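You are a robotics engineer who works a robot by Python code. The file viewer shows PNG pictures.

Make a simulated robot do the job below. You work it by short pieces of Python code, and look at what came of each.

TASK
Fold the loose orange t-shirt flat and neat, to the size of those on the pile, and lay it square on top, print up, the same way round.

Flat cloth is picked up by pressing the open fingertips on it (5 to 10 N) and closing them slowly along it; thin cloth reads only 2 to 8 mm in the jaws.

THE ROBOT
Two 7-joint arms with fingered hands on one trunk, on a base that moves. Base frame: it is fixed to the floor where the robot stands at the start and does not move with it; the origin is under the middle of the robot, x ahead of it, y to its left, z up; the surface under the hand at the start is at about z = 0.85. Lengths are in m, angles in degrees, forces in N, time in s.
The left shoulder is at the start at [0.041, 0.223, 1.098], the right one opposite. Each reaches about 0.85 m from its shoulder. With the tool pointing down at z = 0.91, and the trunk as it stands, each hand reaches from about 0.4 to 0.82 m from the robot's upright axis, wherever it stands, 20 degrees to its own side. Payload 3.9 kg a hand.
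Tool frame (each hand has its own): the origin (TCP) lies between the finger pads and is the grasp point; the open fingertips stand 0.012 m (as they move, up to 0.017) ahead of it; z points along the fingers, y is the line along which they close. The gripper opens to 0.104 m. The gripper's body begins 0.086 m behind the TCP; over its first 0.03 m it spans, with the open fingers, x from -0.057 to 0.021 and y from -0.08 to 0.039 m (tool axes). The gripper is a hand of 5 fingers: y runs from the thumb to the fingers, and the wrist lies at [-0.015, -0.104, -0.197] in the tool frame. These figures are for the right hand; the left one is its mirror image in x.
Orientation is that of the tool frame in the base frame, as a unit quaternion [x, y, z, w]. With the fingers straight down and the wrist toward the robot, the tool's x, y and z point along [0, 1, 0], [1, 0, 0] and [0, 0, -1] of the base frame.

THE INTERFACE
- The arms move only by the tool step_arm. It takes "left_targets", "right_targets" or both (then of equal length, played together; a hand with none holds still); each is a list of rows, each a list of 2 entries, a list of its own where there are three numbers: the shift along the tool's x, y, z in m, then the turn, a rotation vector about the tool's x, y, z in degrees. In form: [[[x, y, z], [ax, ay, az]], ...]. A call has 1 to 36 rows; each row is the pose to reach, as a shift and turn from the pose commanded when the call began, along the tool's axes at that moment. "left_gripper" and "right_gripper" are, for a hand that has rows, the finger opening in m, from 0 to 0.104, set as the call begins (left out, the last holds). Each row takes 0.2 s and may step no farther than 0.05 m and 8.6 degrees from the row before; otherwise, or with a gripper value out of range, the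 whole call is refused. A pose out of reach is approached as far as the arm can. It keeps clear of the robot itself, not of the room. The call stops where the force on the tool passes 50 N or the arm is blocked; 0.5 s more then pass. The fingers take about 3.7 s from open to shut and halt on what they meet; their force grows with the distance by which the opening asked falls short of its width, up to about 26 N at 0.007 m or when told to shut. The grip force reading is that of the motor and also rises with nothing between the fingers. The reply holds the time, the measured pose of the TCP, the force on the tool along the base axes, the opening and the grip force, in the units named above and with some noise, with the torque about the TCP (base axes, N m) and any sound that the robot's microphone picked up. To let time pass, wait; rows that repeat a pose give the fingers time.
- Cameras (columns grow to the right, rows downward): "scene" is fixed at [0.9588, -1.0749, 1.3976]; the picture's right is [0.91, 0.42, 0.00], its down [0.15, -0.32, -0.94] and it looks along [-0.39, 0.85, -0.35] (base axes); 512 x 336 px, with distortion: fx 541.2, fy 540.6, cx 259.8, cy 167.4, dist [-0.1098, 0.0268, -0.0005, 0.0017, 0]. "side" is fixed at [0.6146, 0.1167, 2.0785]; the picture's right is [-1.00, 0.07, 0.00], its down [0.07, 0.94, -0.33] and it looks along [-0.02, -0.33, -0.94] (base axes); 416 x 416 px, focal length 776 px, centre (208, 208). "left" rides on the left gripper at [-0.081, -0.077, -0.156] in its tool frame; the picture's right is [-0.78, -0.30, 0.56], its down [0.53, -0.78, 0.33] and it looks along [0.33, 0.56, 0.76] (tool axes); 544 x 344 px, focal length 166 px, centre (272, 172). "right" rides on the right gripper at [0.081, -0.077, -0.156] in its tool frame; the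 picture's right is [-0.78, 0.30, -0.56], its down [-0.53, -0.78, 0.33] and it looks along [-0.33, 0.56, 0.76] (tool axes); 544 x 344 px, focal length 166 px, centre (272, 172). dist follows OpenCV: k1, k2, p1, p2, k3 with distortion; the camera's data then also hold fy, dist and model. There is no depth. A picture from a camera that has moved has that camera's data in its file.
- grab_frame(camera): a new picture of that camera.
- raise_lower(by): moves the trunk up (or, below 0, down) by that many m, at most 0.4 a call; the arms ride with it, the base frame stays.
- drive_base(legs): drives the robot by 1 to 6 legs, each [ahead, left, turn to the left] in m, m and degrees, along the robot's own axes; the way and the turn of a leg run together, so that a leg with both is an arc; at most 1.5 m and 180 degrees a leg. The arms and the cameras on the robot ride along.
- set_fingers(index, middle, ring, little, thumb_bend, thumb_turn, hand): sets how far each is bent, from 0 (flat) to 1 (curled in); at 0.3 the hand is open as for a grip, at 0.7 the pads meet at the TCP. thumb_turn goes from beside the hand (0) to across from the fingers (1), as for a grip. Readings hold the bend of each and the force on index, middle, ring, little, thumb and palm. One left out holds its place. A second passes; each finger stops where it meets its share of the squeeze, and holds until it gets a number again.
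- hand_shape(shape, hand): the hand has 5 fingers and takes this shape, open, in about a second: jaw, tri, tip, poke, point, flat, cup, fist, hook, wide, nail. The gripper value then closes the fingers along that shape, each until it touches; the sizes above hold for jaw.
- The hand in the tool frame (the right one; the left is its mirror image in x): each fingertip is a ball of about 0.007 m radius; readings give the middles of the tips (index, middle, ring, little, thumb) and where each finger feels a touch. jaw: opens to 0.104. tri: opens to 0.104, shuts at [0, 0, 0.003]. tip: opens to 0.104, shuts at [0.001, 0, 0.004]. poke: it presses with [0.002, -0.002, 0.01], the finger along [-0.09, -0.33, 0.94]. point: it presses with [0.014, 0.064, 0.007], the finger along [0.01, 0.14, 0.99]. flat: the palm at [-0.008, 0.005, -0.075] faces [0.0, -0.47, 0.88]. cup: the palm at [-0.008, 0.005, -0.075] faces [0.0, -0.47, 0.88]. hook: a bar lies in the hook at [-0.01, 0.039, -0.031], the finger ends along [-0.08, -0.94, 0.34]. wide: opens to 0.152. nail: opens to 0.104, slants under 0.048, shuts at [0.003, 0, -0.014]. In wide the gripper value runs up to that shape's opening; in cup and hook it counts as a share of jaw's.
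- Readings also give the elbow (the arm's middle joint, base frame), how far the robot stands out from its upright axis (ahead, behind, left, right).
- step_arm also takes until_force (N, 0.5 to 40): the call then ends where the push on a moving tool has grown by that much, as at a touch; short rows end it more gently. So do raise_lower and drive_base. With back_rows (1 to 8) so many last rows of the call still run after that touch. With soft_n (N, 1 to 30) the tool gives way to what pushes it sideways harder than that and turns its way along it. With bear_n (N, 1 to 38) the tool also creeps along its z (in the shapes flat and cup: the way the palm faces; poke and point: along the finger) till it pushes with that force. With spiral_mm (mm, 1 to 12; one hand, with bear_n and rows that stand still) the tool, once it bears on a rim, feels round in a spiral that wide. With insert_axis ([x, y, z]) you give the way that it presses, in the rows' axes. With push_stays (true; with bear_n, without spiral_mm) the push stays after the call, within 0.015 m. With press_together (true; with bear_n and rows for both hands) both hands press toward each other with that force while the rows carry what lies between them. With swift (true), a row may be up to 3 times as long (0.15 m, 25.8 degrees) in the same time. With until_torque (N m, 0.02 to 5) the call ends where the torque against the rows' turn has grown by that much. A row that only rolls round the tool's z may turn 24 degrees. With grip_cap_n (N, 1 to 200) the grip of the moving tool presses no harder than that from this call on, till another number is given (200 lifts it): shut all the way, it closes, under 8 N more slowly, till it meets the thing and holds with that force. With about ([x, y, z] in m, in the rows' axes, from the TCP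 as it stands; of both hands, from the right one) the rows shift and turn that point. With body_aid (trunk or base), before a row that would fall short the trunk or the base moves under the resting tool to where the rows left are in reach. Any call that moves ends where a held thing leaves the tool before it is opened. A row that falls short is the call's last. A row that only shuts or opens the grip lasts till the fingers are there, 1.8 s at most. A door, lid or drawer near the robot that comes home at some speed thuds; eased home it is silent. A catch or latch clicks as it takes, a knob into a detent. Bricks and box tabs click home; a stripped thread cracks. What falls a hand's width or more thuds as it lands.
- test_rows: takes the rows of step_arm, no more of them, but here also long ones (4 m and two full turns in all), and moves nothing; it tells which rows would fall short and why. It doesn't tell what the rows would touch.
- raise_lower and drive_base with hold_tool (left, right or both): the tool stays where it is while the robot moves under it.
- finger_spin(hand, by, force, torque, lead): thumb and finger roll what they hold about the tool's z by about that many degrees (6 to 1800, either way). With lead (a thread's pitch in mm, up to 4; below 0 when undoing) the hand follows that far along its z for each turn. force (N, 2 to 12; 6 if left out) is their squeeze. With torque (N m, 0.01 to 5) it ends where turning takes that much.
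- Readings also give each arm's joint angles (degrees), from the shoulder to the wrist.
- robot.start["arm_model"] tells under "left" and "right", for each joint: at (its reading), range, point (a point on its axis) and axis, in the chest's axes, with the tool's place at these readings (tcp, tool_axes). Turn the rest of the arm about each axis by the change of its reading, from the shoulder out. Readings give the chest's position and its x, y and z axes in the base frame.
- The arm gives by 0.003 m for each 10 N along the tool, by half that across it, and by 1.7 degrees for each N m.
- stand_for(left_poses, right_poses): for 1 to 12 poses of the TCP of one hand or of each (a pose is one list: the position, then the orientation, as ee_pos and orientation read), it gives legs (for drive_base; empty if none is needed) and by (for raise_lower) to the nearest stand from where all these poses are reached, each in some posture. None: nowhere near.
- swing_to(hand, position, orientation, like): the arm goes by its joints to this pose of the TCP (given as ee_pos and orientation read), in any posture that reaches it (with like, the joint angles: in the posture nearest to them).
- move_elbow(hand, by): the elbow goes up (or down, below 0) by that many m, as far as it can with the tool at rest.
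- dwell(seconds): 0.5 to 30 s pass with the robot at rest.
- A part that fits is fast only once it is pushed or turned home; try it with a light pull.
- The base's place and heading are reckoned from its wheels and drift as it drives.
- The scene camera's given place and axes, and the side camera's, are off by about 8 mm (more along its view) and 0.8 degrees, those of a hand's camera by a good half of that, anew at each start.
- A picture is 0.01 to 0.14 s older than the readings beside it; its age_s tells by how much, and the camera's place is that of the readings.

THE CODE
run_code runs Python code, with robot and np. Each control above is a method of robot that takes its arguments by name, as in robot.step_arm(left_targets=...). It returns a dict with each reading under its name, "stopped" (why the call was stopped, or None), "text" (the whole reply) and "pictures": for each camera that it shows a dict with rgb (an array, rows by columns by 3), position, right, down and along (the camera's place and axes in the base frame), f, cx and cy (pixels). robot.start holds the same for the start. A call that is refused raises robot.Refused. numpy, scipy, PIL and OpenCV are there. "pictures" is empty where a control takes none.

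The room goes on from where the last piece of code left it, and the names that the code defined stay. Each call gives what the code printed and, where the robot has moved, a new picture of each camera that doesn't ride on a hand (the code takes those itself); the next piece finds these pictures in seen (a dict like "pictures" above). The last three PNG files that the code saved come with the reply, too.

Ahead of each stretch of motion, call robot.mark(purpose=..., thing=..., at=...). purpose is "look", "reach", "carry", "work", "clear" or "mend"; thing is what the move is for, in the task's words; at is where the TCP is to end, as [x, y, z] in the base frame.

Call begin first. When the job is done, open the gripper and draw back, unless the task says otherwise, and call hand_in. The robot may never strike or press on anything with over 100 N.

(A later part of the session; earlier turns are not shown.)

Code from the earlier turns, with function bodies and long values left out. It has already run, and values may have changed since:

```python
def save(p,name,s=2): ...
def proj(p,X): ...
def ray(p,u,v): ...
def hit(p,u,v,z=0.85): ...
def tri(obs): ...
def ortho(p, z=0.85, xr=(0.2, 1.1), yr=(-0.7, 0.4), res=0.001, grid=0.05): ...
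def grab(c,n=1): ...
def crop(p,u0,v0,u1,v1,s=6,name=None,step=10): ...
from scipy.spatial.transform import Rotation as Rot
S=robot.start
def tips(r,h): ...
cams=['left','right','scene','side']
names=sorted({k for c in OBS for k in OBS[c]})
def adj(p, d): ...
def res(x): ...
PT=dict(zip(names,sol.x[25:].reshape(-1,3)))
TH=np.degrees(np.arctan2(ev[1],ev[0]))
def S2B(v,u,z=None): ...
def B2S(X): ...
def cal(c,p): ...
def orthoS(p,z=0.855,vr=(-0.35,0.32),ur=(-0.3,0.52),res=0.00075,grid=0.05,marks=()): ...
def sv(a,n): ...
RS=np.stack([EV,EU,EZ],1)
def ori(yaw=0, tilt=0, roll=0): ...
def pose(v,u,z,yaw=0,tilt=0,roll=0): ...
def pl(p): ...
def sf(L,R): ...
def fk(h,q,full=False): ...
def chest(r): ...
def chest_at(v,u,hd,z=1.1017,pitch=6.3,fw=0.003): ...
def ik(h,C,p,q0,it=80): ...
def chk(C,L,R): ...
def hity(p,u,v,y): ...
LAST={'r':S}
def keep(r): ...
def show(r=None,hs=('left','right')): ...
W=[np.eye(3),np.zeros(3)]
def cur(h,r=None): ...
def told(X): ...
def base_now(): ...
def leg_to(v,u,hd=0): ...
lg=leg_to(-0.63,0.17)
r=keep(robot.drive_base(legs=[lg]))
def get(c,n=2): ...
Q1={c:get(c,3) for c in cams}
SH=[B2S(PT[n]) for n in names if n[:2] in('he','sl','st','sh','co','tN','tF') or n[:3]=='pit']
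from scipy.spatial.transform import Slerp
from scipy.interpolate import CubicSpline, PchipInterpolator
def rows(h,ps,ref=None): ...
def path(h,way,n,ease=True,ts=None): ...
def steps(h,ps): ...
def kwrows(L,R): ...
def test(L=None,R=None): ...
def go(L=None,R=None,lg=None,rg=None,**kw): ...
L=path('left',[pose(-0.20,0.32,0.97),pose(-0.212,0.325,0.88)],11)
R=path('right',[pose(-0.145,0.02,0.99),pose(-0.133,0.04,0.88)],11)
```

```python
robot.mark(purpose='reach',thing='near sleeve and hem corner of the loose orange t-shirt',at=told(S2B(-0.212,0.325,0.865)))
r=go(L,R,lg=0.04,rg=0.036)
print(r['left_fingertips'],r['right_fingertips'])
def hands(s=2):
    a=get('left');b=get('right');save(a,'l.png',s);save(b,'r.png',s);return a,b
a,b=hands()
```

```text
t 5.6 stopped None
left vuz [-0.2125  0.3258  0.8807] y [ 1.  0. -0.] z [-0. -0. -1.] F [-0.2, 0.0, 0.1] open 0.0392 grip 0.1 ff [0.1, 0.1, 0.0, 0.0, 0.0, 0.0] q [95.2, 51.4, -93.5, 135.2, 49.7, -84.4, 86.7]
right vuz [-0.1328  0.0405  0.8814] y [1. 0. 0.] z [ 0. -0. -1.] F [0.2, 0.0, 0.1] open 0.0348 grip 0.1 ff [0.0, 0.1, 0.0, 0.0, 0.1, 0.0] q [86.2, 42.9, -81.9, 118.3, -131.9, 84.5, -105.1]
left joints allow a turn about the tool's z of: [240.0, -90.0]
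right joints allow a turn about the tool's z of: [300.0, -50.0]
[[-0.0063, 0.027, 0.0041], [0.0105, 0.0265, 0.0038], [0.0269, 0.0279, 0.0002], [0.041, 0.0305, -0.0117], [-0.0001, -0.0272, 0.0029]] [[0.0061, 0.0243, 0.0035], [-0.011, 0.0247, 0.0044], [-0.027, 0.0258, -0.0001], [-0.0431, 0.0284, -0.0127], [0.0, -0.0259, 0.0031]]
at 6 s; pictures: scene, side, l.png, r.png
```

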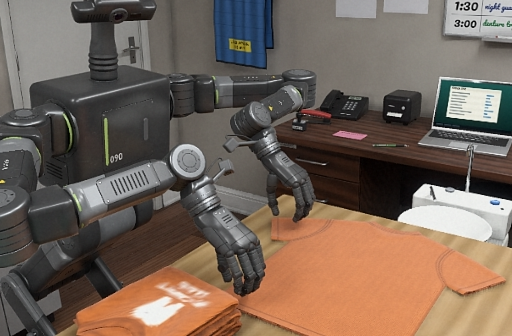

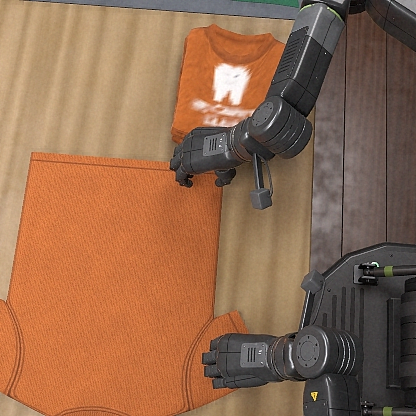

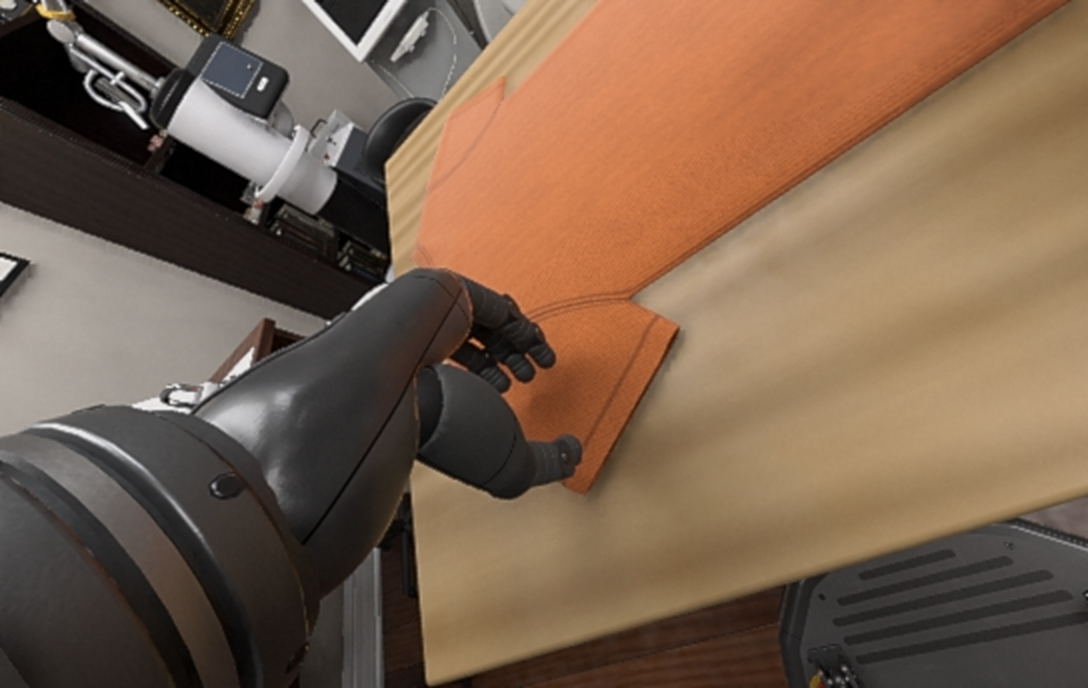

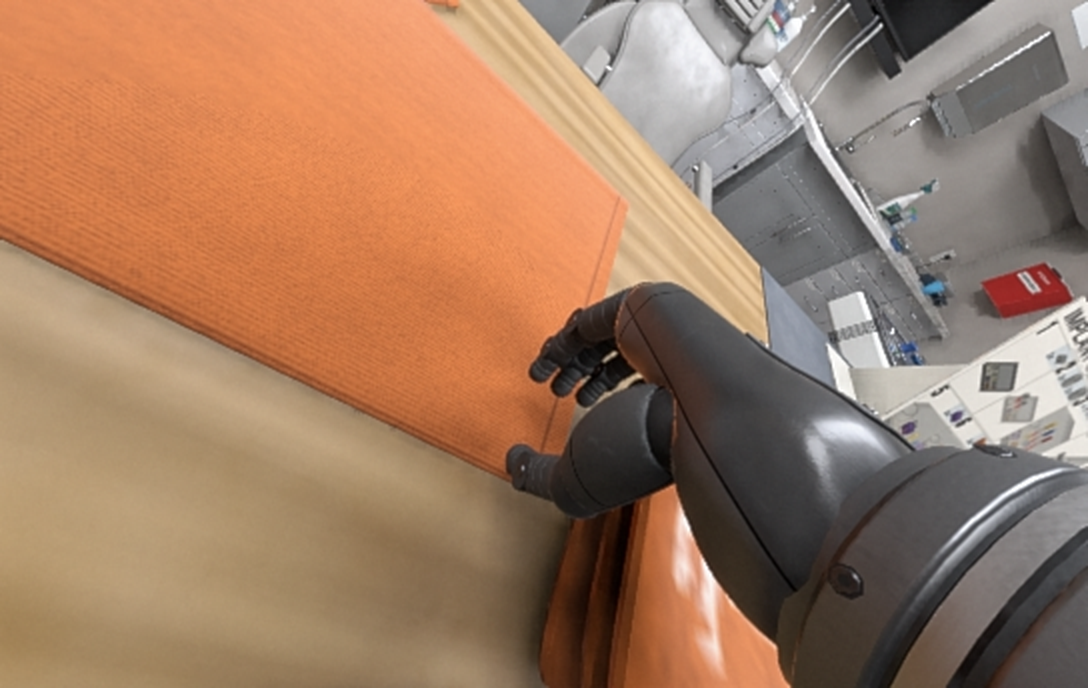

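```python
L=[pose(-0.212,0.325,z) for z in (0.878,0.876,0.875,0.875,0.875,0.875,0.875)]
R=[pose(-0.133,0.04,z) for z in (0.878,0.876,0.875,0.875,0.875,0.875,0.875)]
r=go(L,R,bear_n=7)
print(r['text'])
a,b=hands()
```

```text
t 7.6 stopped None
left vuz [-0.2119  0.3249  0.8629] y [ 1.   -0.01  0.  ] z [ 0. -0. -1.] F [0.2, 0.8, 8.0] open 0.0412 grip 0.1 ff [0.1, 0.1, 0.0, 0.0, 0.0, 0.0] q [92.5, 51.3, -94.8, 134.7, 45.6, -82.8, 87.0]
right vuz [-0.1329  0.0402  0.8623] y [1.   0.   0.01] z [ 0.01  0.   -1.  ] F [-0.1, -0.2, 6.8] open 0.0356 grip 0.0 ff [0.1, 0.0, 0.1, 0.0, 0.0, 0.1] q [83.9, 43.2, -83.1, 117.8, -134.6, 82.3, -104.4]
left joints allow a turn about the tool's z of: [240.0, -90.0]
right joints allow a turn about the tool's z of: [300.0, -50.0]
time_s: 7.6
left_ee_pos: [0.5344, -0.0461, 0.8629]
left_orientation: [0.764, 0.645, 0.0, 0.002]
left_force: [0.2, 0.8, 8.0]
left_mean force: [0.21, 0.38, 5.05]
left_wrist_torque: [0.0, 0.09, -0.02]
left_opening: 0.0412
left_finger_force: 0.1
left_shape: jaw
left_bend: [0.54, 0.55, 0.55, 0.54, 0.55, 1.0]
left_finger forces: [0.1, 0.1, 0.0, 0.0, 0.0, 0.0]
left_fingertips: [[-0.0063, 0.027, 0.0041], [0.0114, 0.0268, 0.0031], [0.0269, 0.0279, 0.0002], [0.041, 0.0305, -0.0117], [-0.0001, -0.0272, 0.0029]]
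left_joint angles: [92.5, 51.3, -94.8, 134.7, 45.6, -82.8, 87.0]
left_elbow: [0.429, 0.289, 1.083]
right_ee_pos: [0.5661, -0.3398, 0.8623]
right_orientation: [0.762, 0.647, 0.004, 0.001]
right_force: [-0.1, -0.2, 6.8]
right_mean force: [0.03, 0.11, 4.29]
right_wrist_torque: [0.02, -0.06, 0.03]
right_opening: 0.0356
right_finger_force: 0.0
right_shape: jaw
right_bend: [0.56, 0.57, 0.56, 0.56, 0.56, 1.0]
right_finger forces: [0.1, 0.0, 0.1, 0.0, 0.0, 0.1]
right_fingertips: [[0.0061, 0.0243, 0.0035], [-0.011, 0.0247, 0.0044], [-0.027, 0.0258, -0.0001], [-0.0431, 0.0284, -0.0127], [0.0, -0.0259, 0.0031]]
right_joint angles: [83.9, 43.2, -83.1, 117.8, -134.6, 82.3, -104.4]
right_elbow: [0.311, -0.603, 1.0479]
left joints allow a turn about the tool's z of: [240.0, -90.0]
right joints allow a turn about the tool's z of: [300.0, -50.0]
trunk travel left (down, up): [-0.218, 0.174]
robot x, y, heading: [0.0948, -0.131, -9.1]
stands out: [0.56, 0.41, 0.53, 0.5]
chest position: [0.0979, -0.1299, 1.1027]
chest axes: [[0.9813, -0.1595, -0.1077], [0.1604, 0.9871, -0.0002], [0.1063, -0.0171, 0.9942]]
at 8 s; pictures: scene, side, l.png, r.png
```

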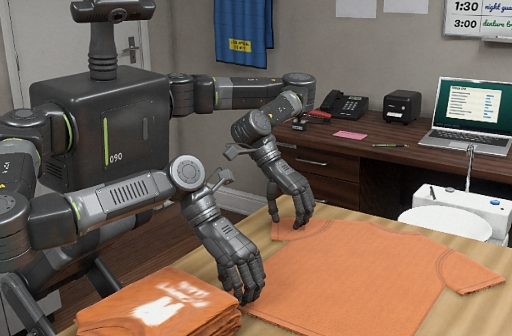

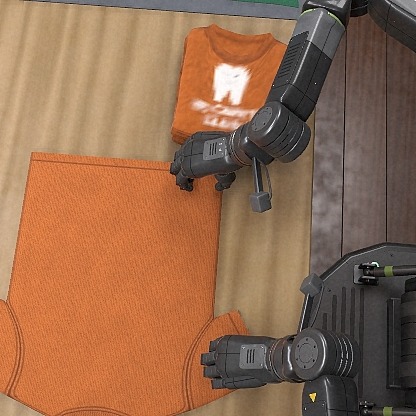

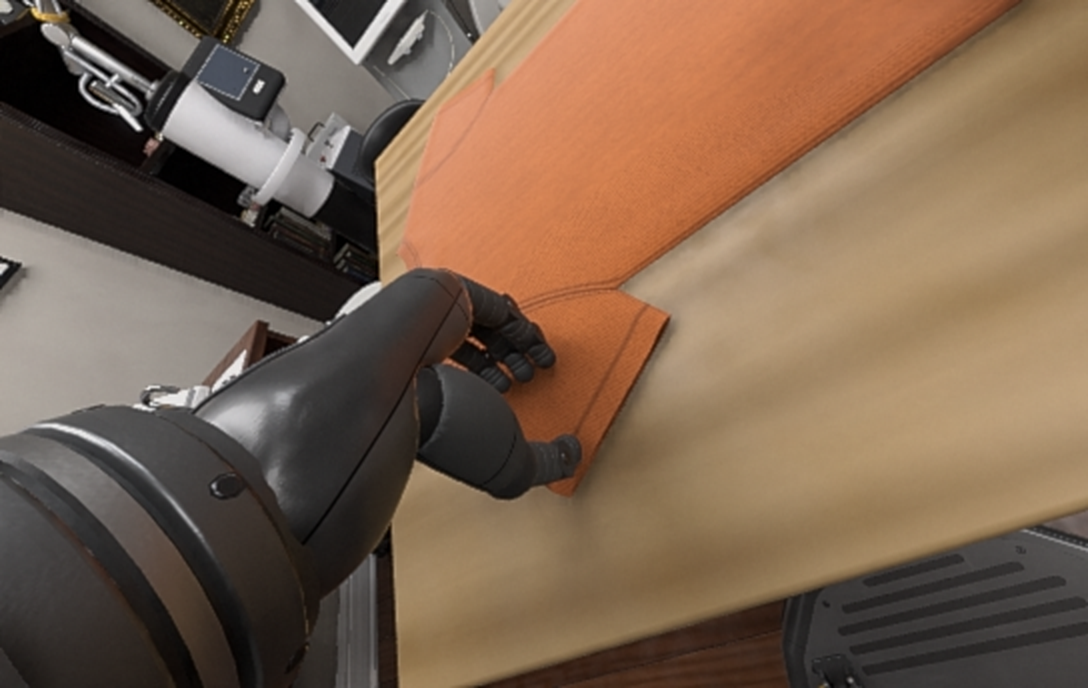

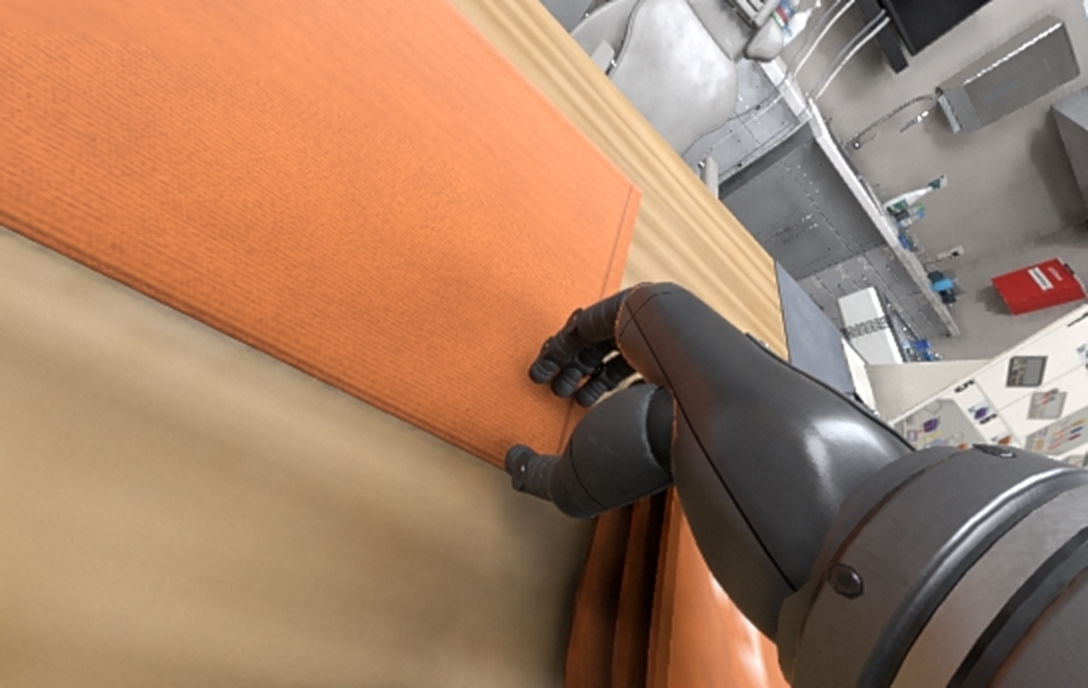

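```python
robot.mark(purpose='work',thing='pinch up the near side of the loose orange t-shirt',at=told(S2B(-0.195,0.325,0.863)))
def raw(Lr=None,Rr=None,**kw):
    if Lr: kw['left_targets']=Lr
    if Rr: kw['right_targets']=Rr
    r=keep(robot.step_arm(**kw));show(r)
    extra=[l for l in r['text'].split('\n') if not l.startswith(('left_','right_','time_s','trunk travel','robot x','stands out','chest ','left joints','right joints'))]
    if extra: print('\n'.join(extra))
    return r
Lr=[[[0,min(0.017,0.0028*(i+1)),0],[0,0,0]] for i in range(9)]
Rr=[[[0,min(0.014,0.0028*(i+1)),0],[0,0,0]] for i in range(9)]
r=raw(Lr,Rr,left_gripper=0.0,right_gripper=0.0,bear_n=7)
print(r['left_fingertips'],r['right_fingertips'])
a,b=hands()
```

```text
t 10.0 stopped None
left vuz [-0.1951  0.3245  0.8632] y [ 1.   -0.01  0.  ] z [ 0. -0. -1.] F [-1.0, 0.5, 6.6] open 0.0 grip 25.9 ff [0.0, 0.0, 0.0, 0.0, 0.1, 0.0] q [92.4, 50.6, -94.3, 131.3, 46.3, -81.3, 84.9]
right vuz [-0.12    0.04    0.8626] y [1. 0. 0.] z [ 0.  0. -1.] F [-0.1, -0.6, 6.5] open 0.0 grip 26.0 ff [0.0, 0.0, 0.0, 0.0, 0.0, 0.1] q [84.2, 42.3, -82.9, 114.8, -133.9, 81.1, -106.2]
[[-0.007, 0.0029, 0.0044], [0.0112, 0.003, 0.0045], [0.0272, -0.0006, 0.001], [0.0421, 0.0021, -0.0115], [0.001, -0.0081, 0.0037]] [[0.0064, 0.0041, 0.0047], [-0.0106, 0.0033, 0.0041], [-0.027, -0.0003, 0.0007], [-0.043, 0.0016, -0.0122], [0.0003, -0.008, 0.0042]]
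at 10 s; pictures: scene, side, l.png, r.png
```

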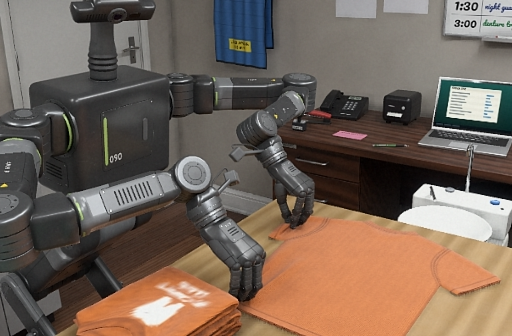

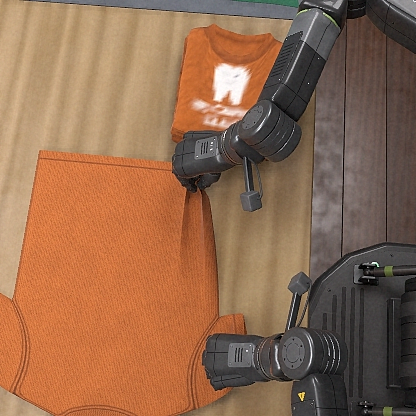

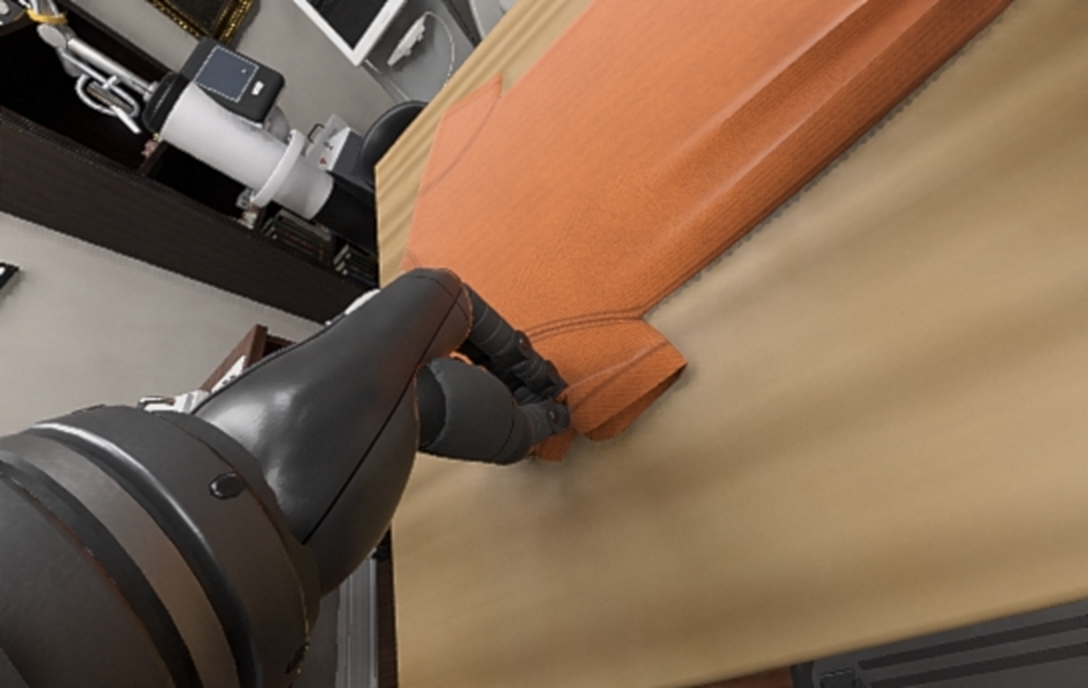

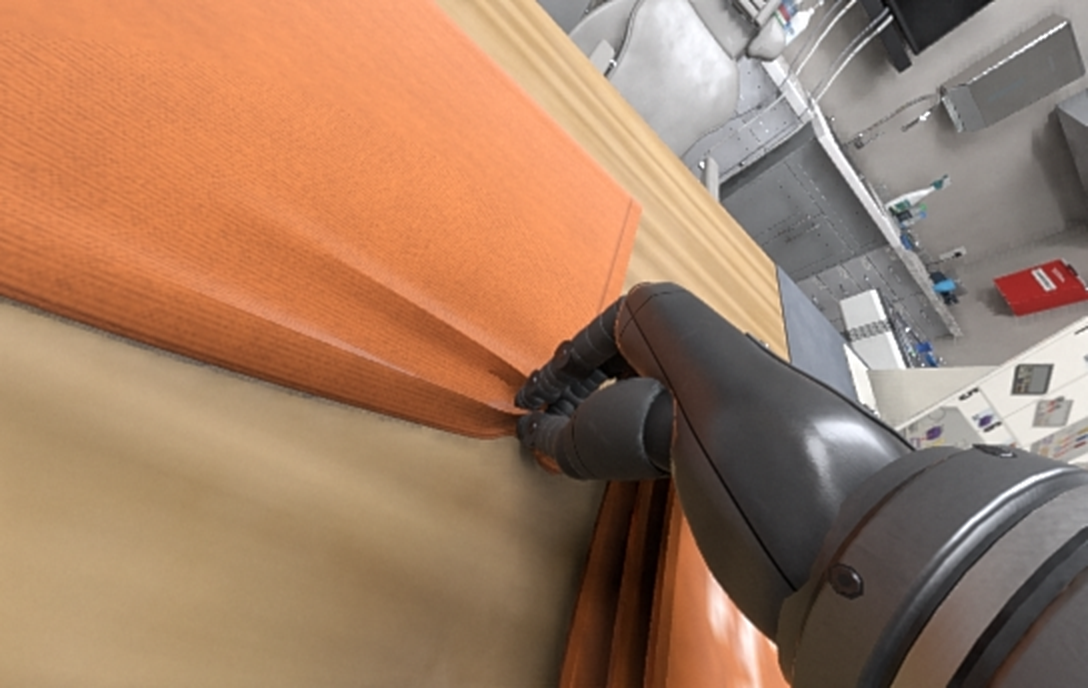

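```python
Q={c:get(c,3) for c in cams}
sv(orthoS(Q['side'],marks=SH),'a.png')
sv(orthoS(Q['scene'],marks=SH),'b.png')
sv(np.hstack([crop(Q['left'],230,140,370,250,5,step=0),crop(Q['right'],190,150,330,260,5,step=0)]),'c.png')
```

```text
at 10 s; pictures: a.png, b.png, c.png
```

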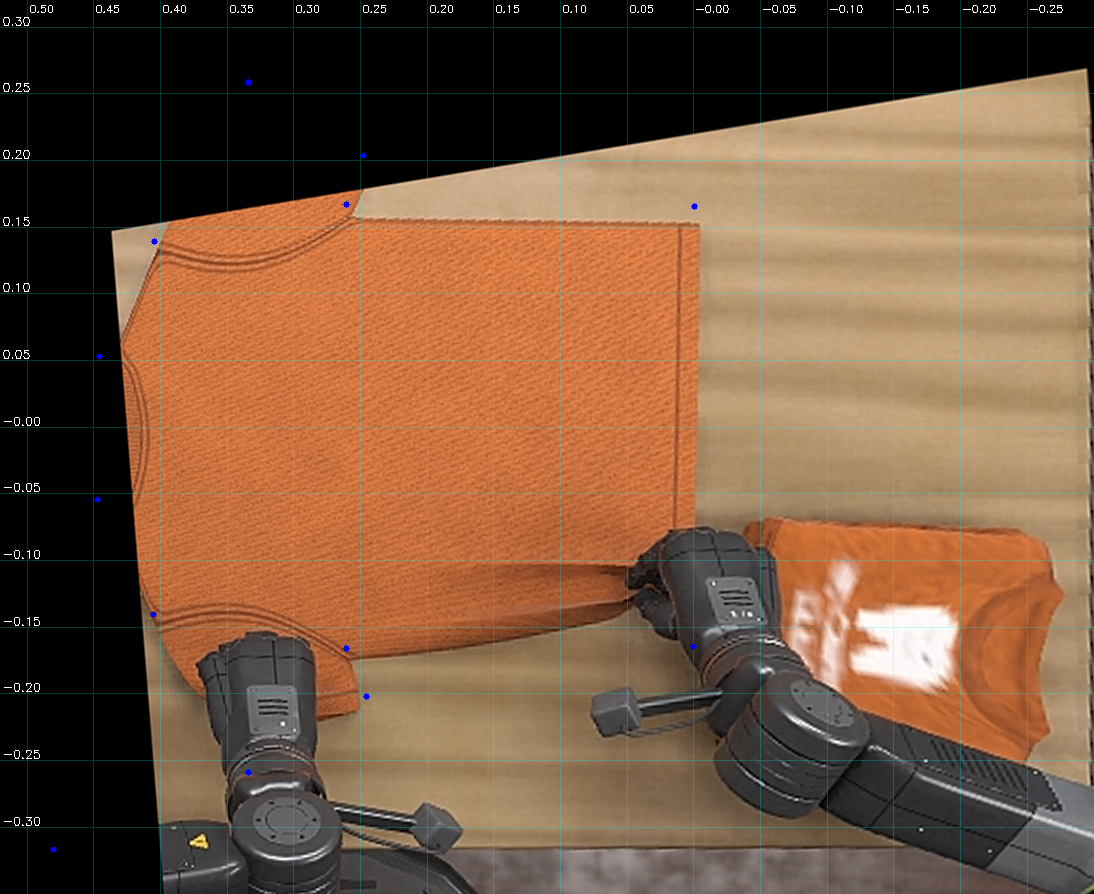

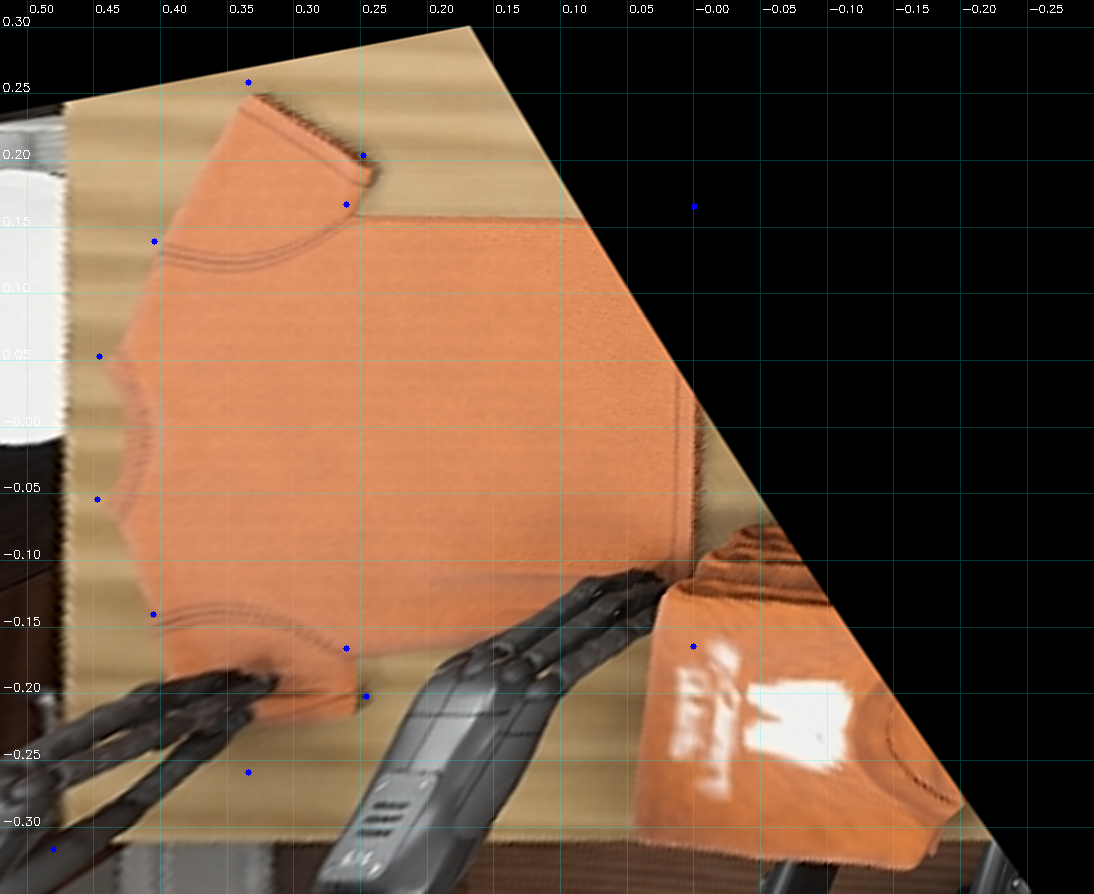

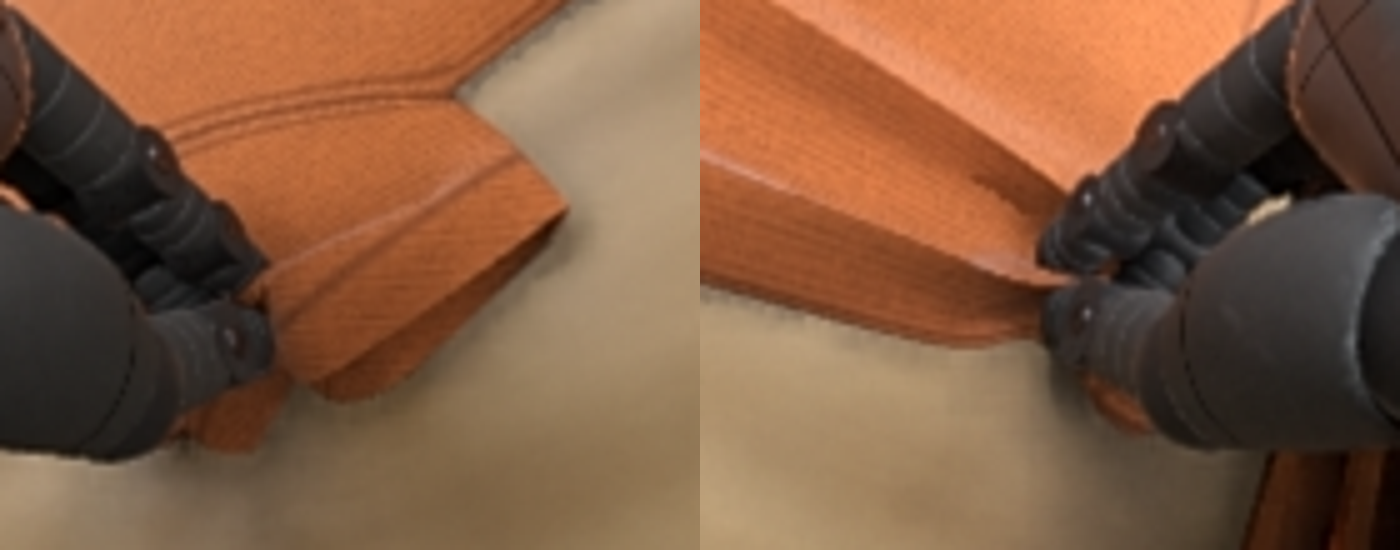

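```python
robot.mark(purpose='work',thing='fold the near side of the loose orange t-shirt in',at=told(S2B(0.0,0.325,0.88)))
L=path('left',[pose(-0.18,0.325,0.893,0,-4),pose(-0.095,0.325,0.965,0,-20)],7)
R=path('right',[pose(-0.114,0.04,0.876,0,-4),pose(-0.082,0.04,0.905,0,-20)],7)
r=go(L,R)
a,b=hands()
```

```text
t 12.7 stopped None
left vuz [-0.0945  0.3251  0.9618] y [ 0.94 -0.   -0.34] z [-0.34  0.   -0.94] F [-0.1, -0.2, -0.2] open 0.0 grip 26.3 ff [0.1, 0.1, 0.0, 0.0, 0.0, 0.0] q [103.8, 36.2, -85.7, 90.4, 82.2, -88.8, 53.9]
right vuz [-0.0807  0.0395  0.9007] y [ 0.94  0.   -0.35] z [-0.35 -0.   -0.94] F [-0.1, -0.7, 0.4] open 0.0 grip 25.8 ff [0.0, 0.0, 0.0, 0.1, 0.1, 0.1] q [91.5, 32.1, -78.5, 87.6, -108.1, 88.9, -126.2]
left joints allow a turn about the tool's z of: [110.0, -100.0]
right joints allow a turn about the tool's z of: [100.0, -30.0]
at 13 s; pictures: scene, side, l.png, r.png
```

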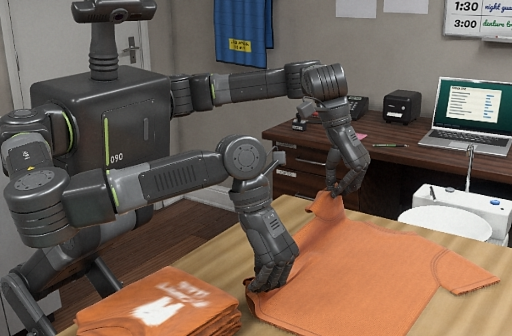

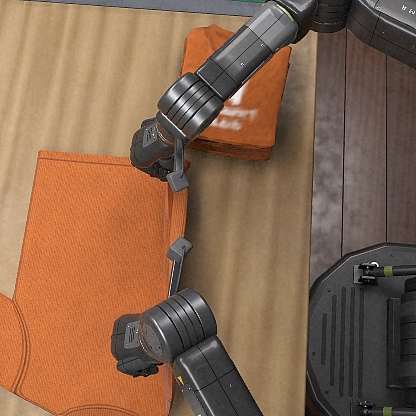

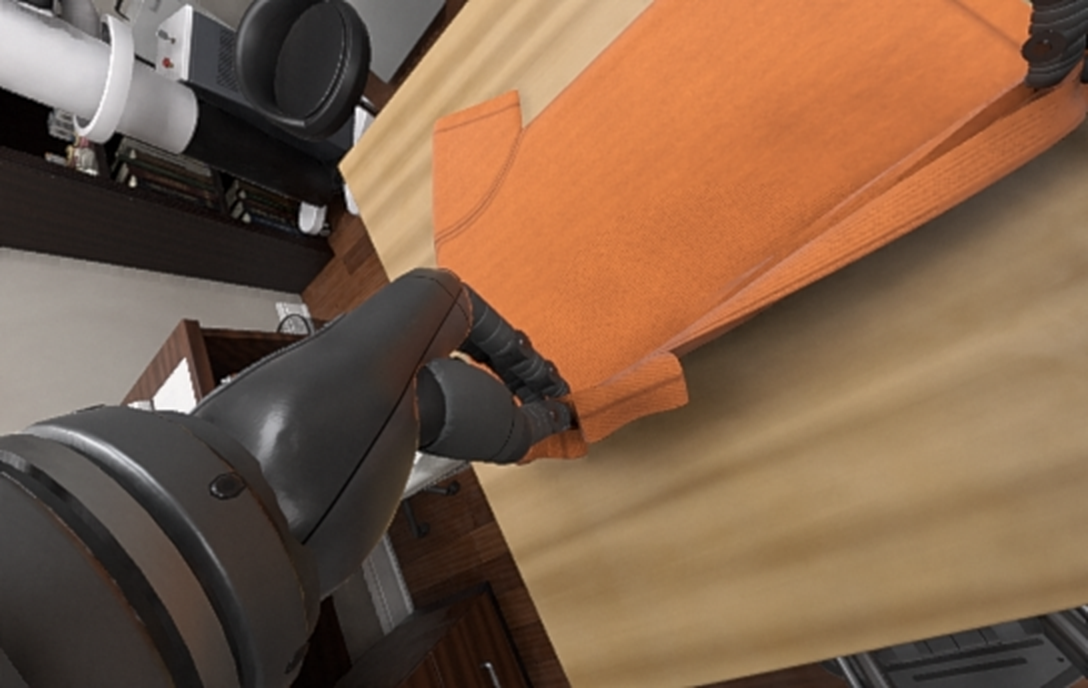

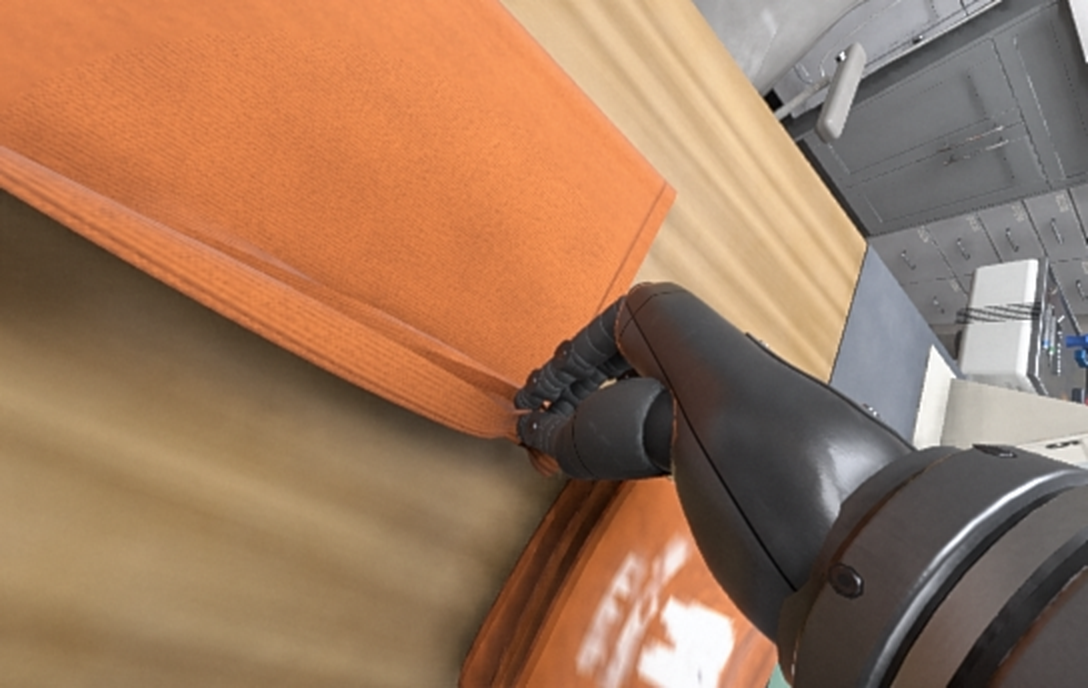

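```python
Q={c:get(c,3) for c in cams}
sv(orthoS(Q['side'],marks=SH),'a.png')
crop(Q['scene'],220,160,400,336,6,'b.png')
sv(np.hstack([crop(Q['left'],230,140,370,250,5,step=0),crop(Q['right'],190,150,330,260,5,step=0)]),'c.png')
```

```text
at 13 s; pictures: a.png, b.png, c.png
```

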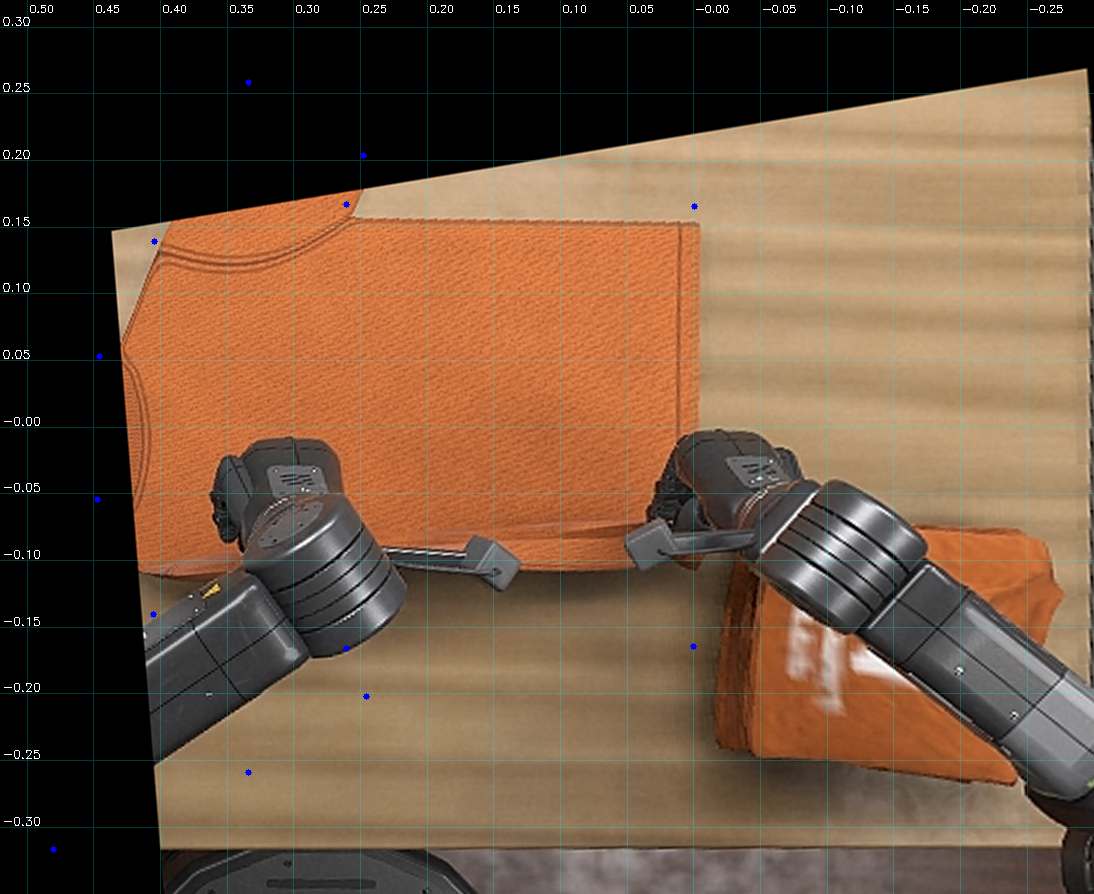

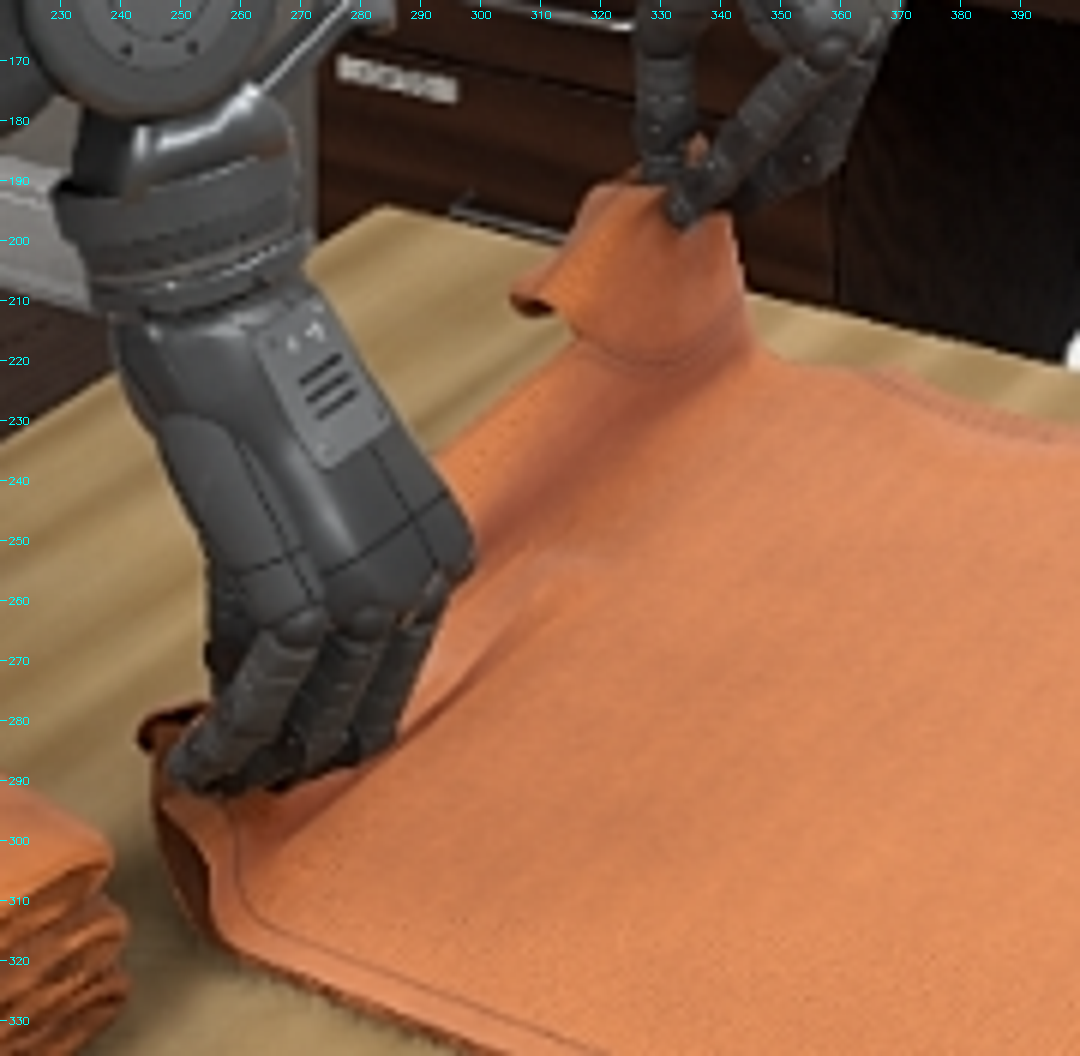

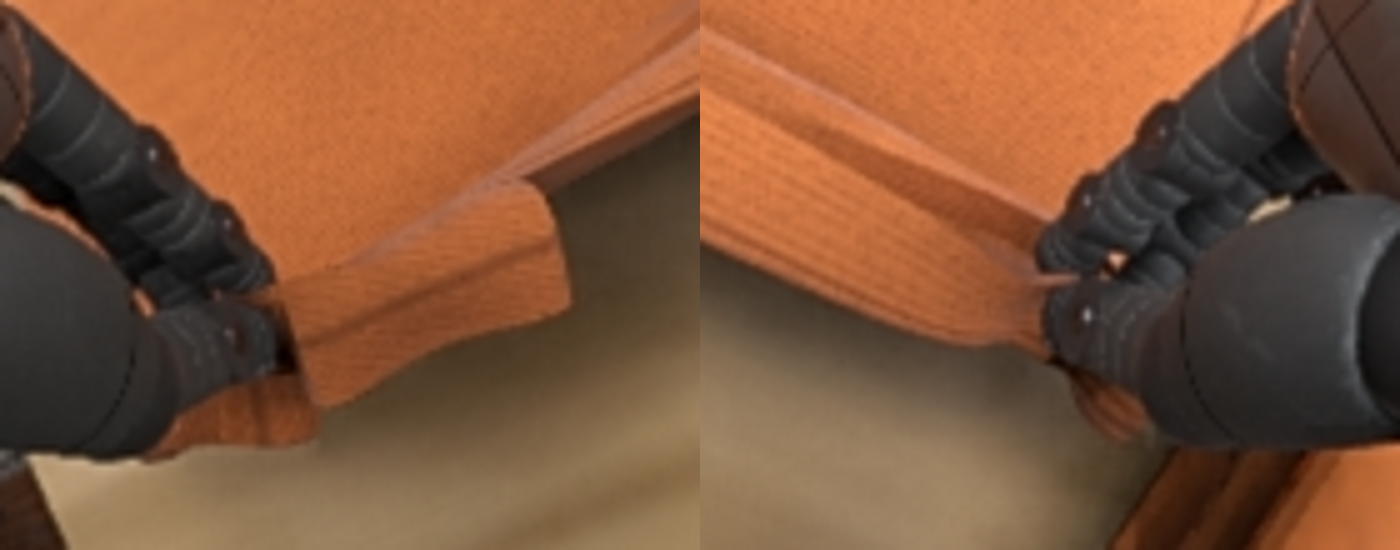

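```python
L=path('left',[pose(-0.035,0.325,0.935,0,-30),pose(0.002,0.325,0.882,0,-38)],7)
R=path('right',[pose(-0.073,0.04,0.895,0,-30),pose(-0.074,0.04,0.882,0,-38)],7)
t=robot.test_rows(**kwrows(L,R));print(t['text'])
if 'every row is in reach' in t['text']:
    r=go(L,R)
    Q={c:get(c,2) for c in cams}
    sv(orthoS(Q['side'],marks=SH),'a.png')
    crop(Q['scene'],220,160,420,336,5,'b.png')
    sv(np.vstack([crop(Q['left'],200,40,544,280,3,step=0),crop(Q['right'],0,40,344,280,3,step=0)]),'c.png')
```

```text
every row is in reach
left fingertips at the last pose, as now bent (base frame): [[0.745, -0.087, 0.876], [0.746, -0.071, 0.877], [0.748, -0.054, 0.881], [0.761, -0.04, 0.89], [0.736, -0.079, 0.885]]
right fingertips at the last pose, as now bent (base frame): [[0.625, -0.341, 0.876], [0.621, -0.361, 0.878], [0.618, -0.376, 0.882], [0.625, -0.393, 0.891], [0.616, -0.348, 0.884]]
t 15.4 stopped None
left vuz [0.0034 0.3249 0.8818] y [ 0.79  0.   -0.61] z [-0.61  0.   -0.79] F [0.1, -0.4, 0.0] open 0.0 grip 26.2 ff [0.0, 0.0, 0.2, 0.1, 0.1, 0.0] q [96.3, 0.2, -86.2, 11.1, 86.2, -91.7, 10.8]
right vuz [-0.0748  0.0406  0.8826] y [ 0.79 -0.   -0.62] z [-0.62 -0.   -0.79] F [0.0, -1.2, 0.9] open 0.0 grip 25.9 ff [0.0, 0.0, 0.0, 0.1, 0.0, 0.1] q [91.2, 22.1, -78.9, 63.9, -97.7, 97.0, -138.9]
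left joints allow a turn about the tool's z of: [0.0, 0.0]
right joints allow a turn about the tool's z of: [70.0, -30.0]
at 15 s; pictures: scene, side, a.png, b.png, c.png
```

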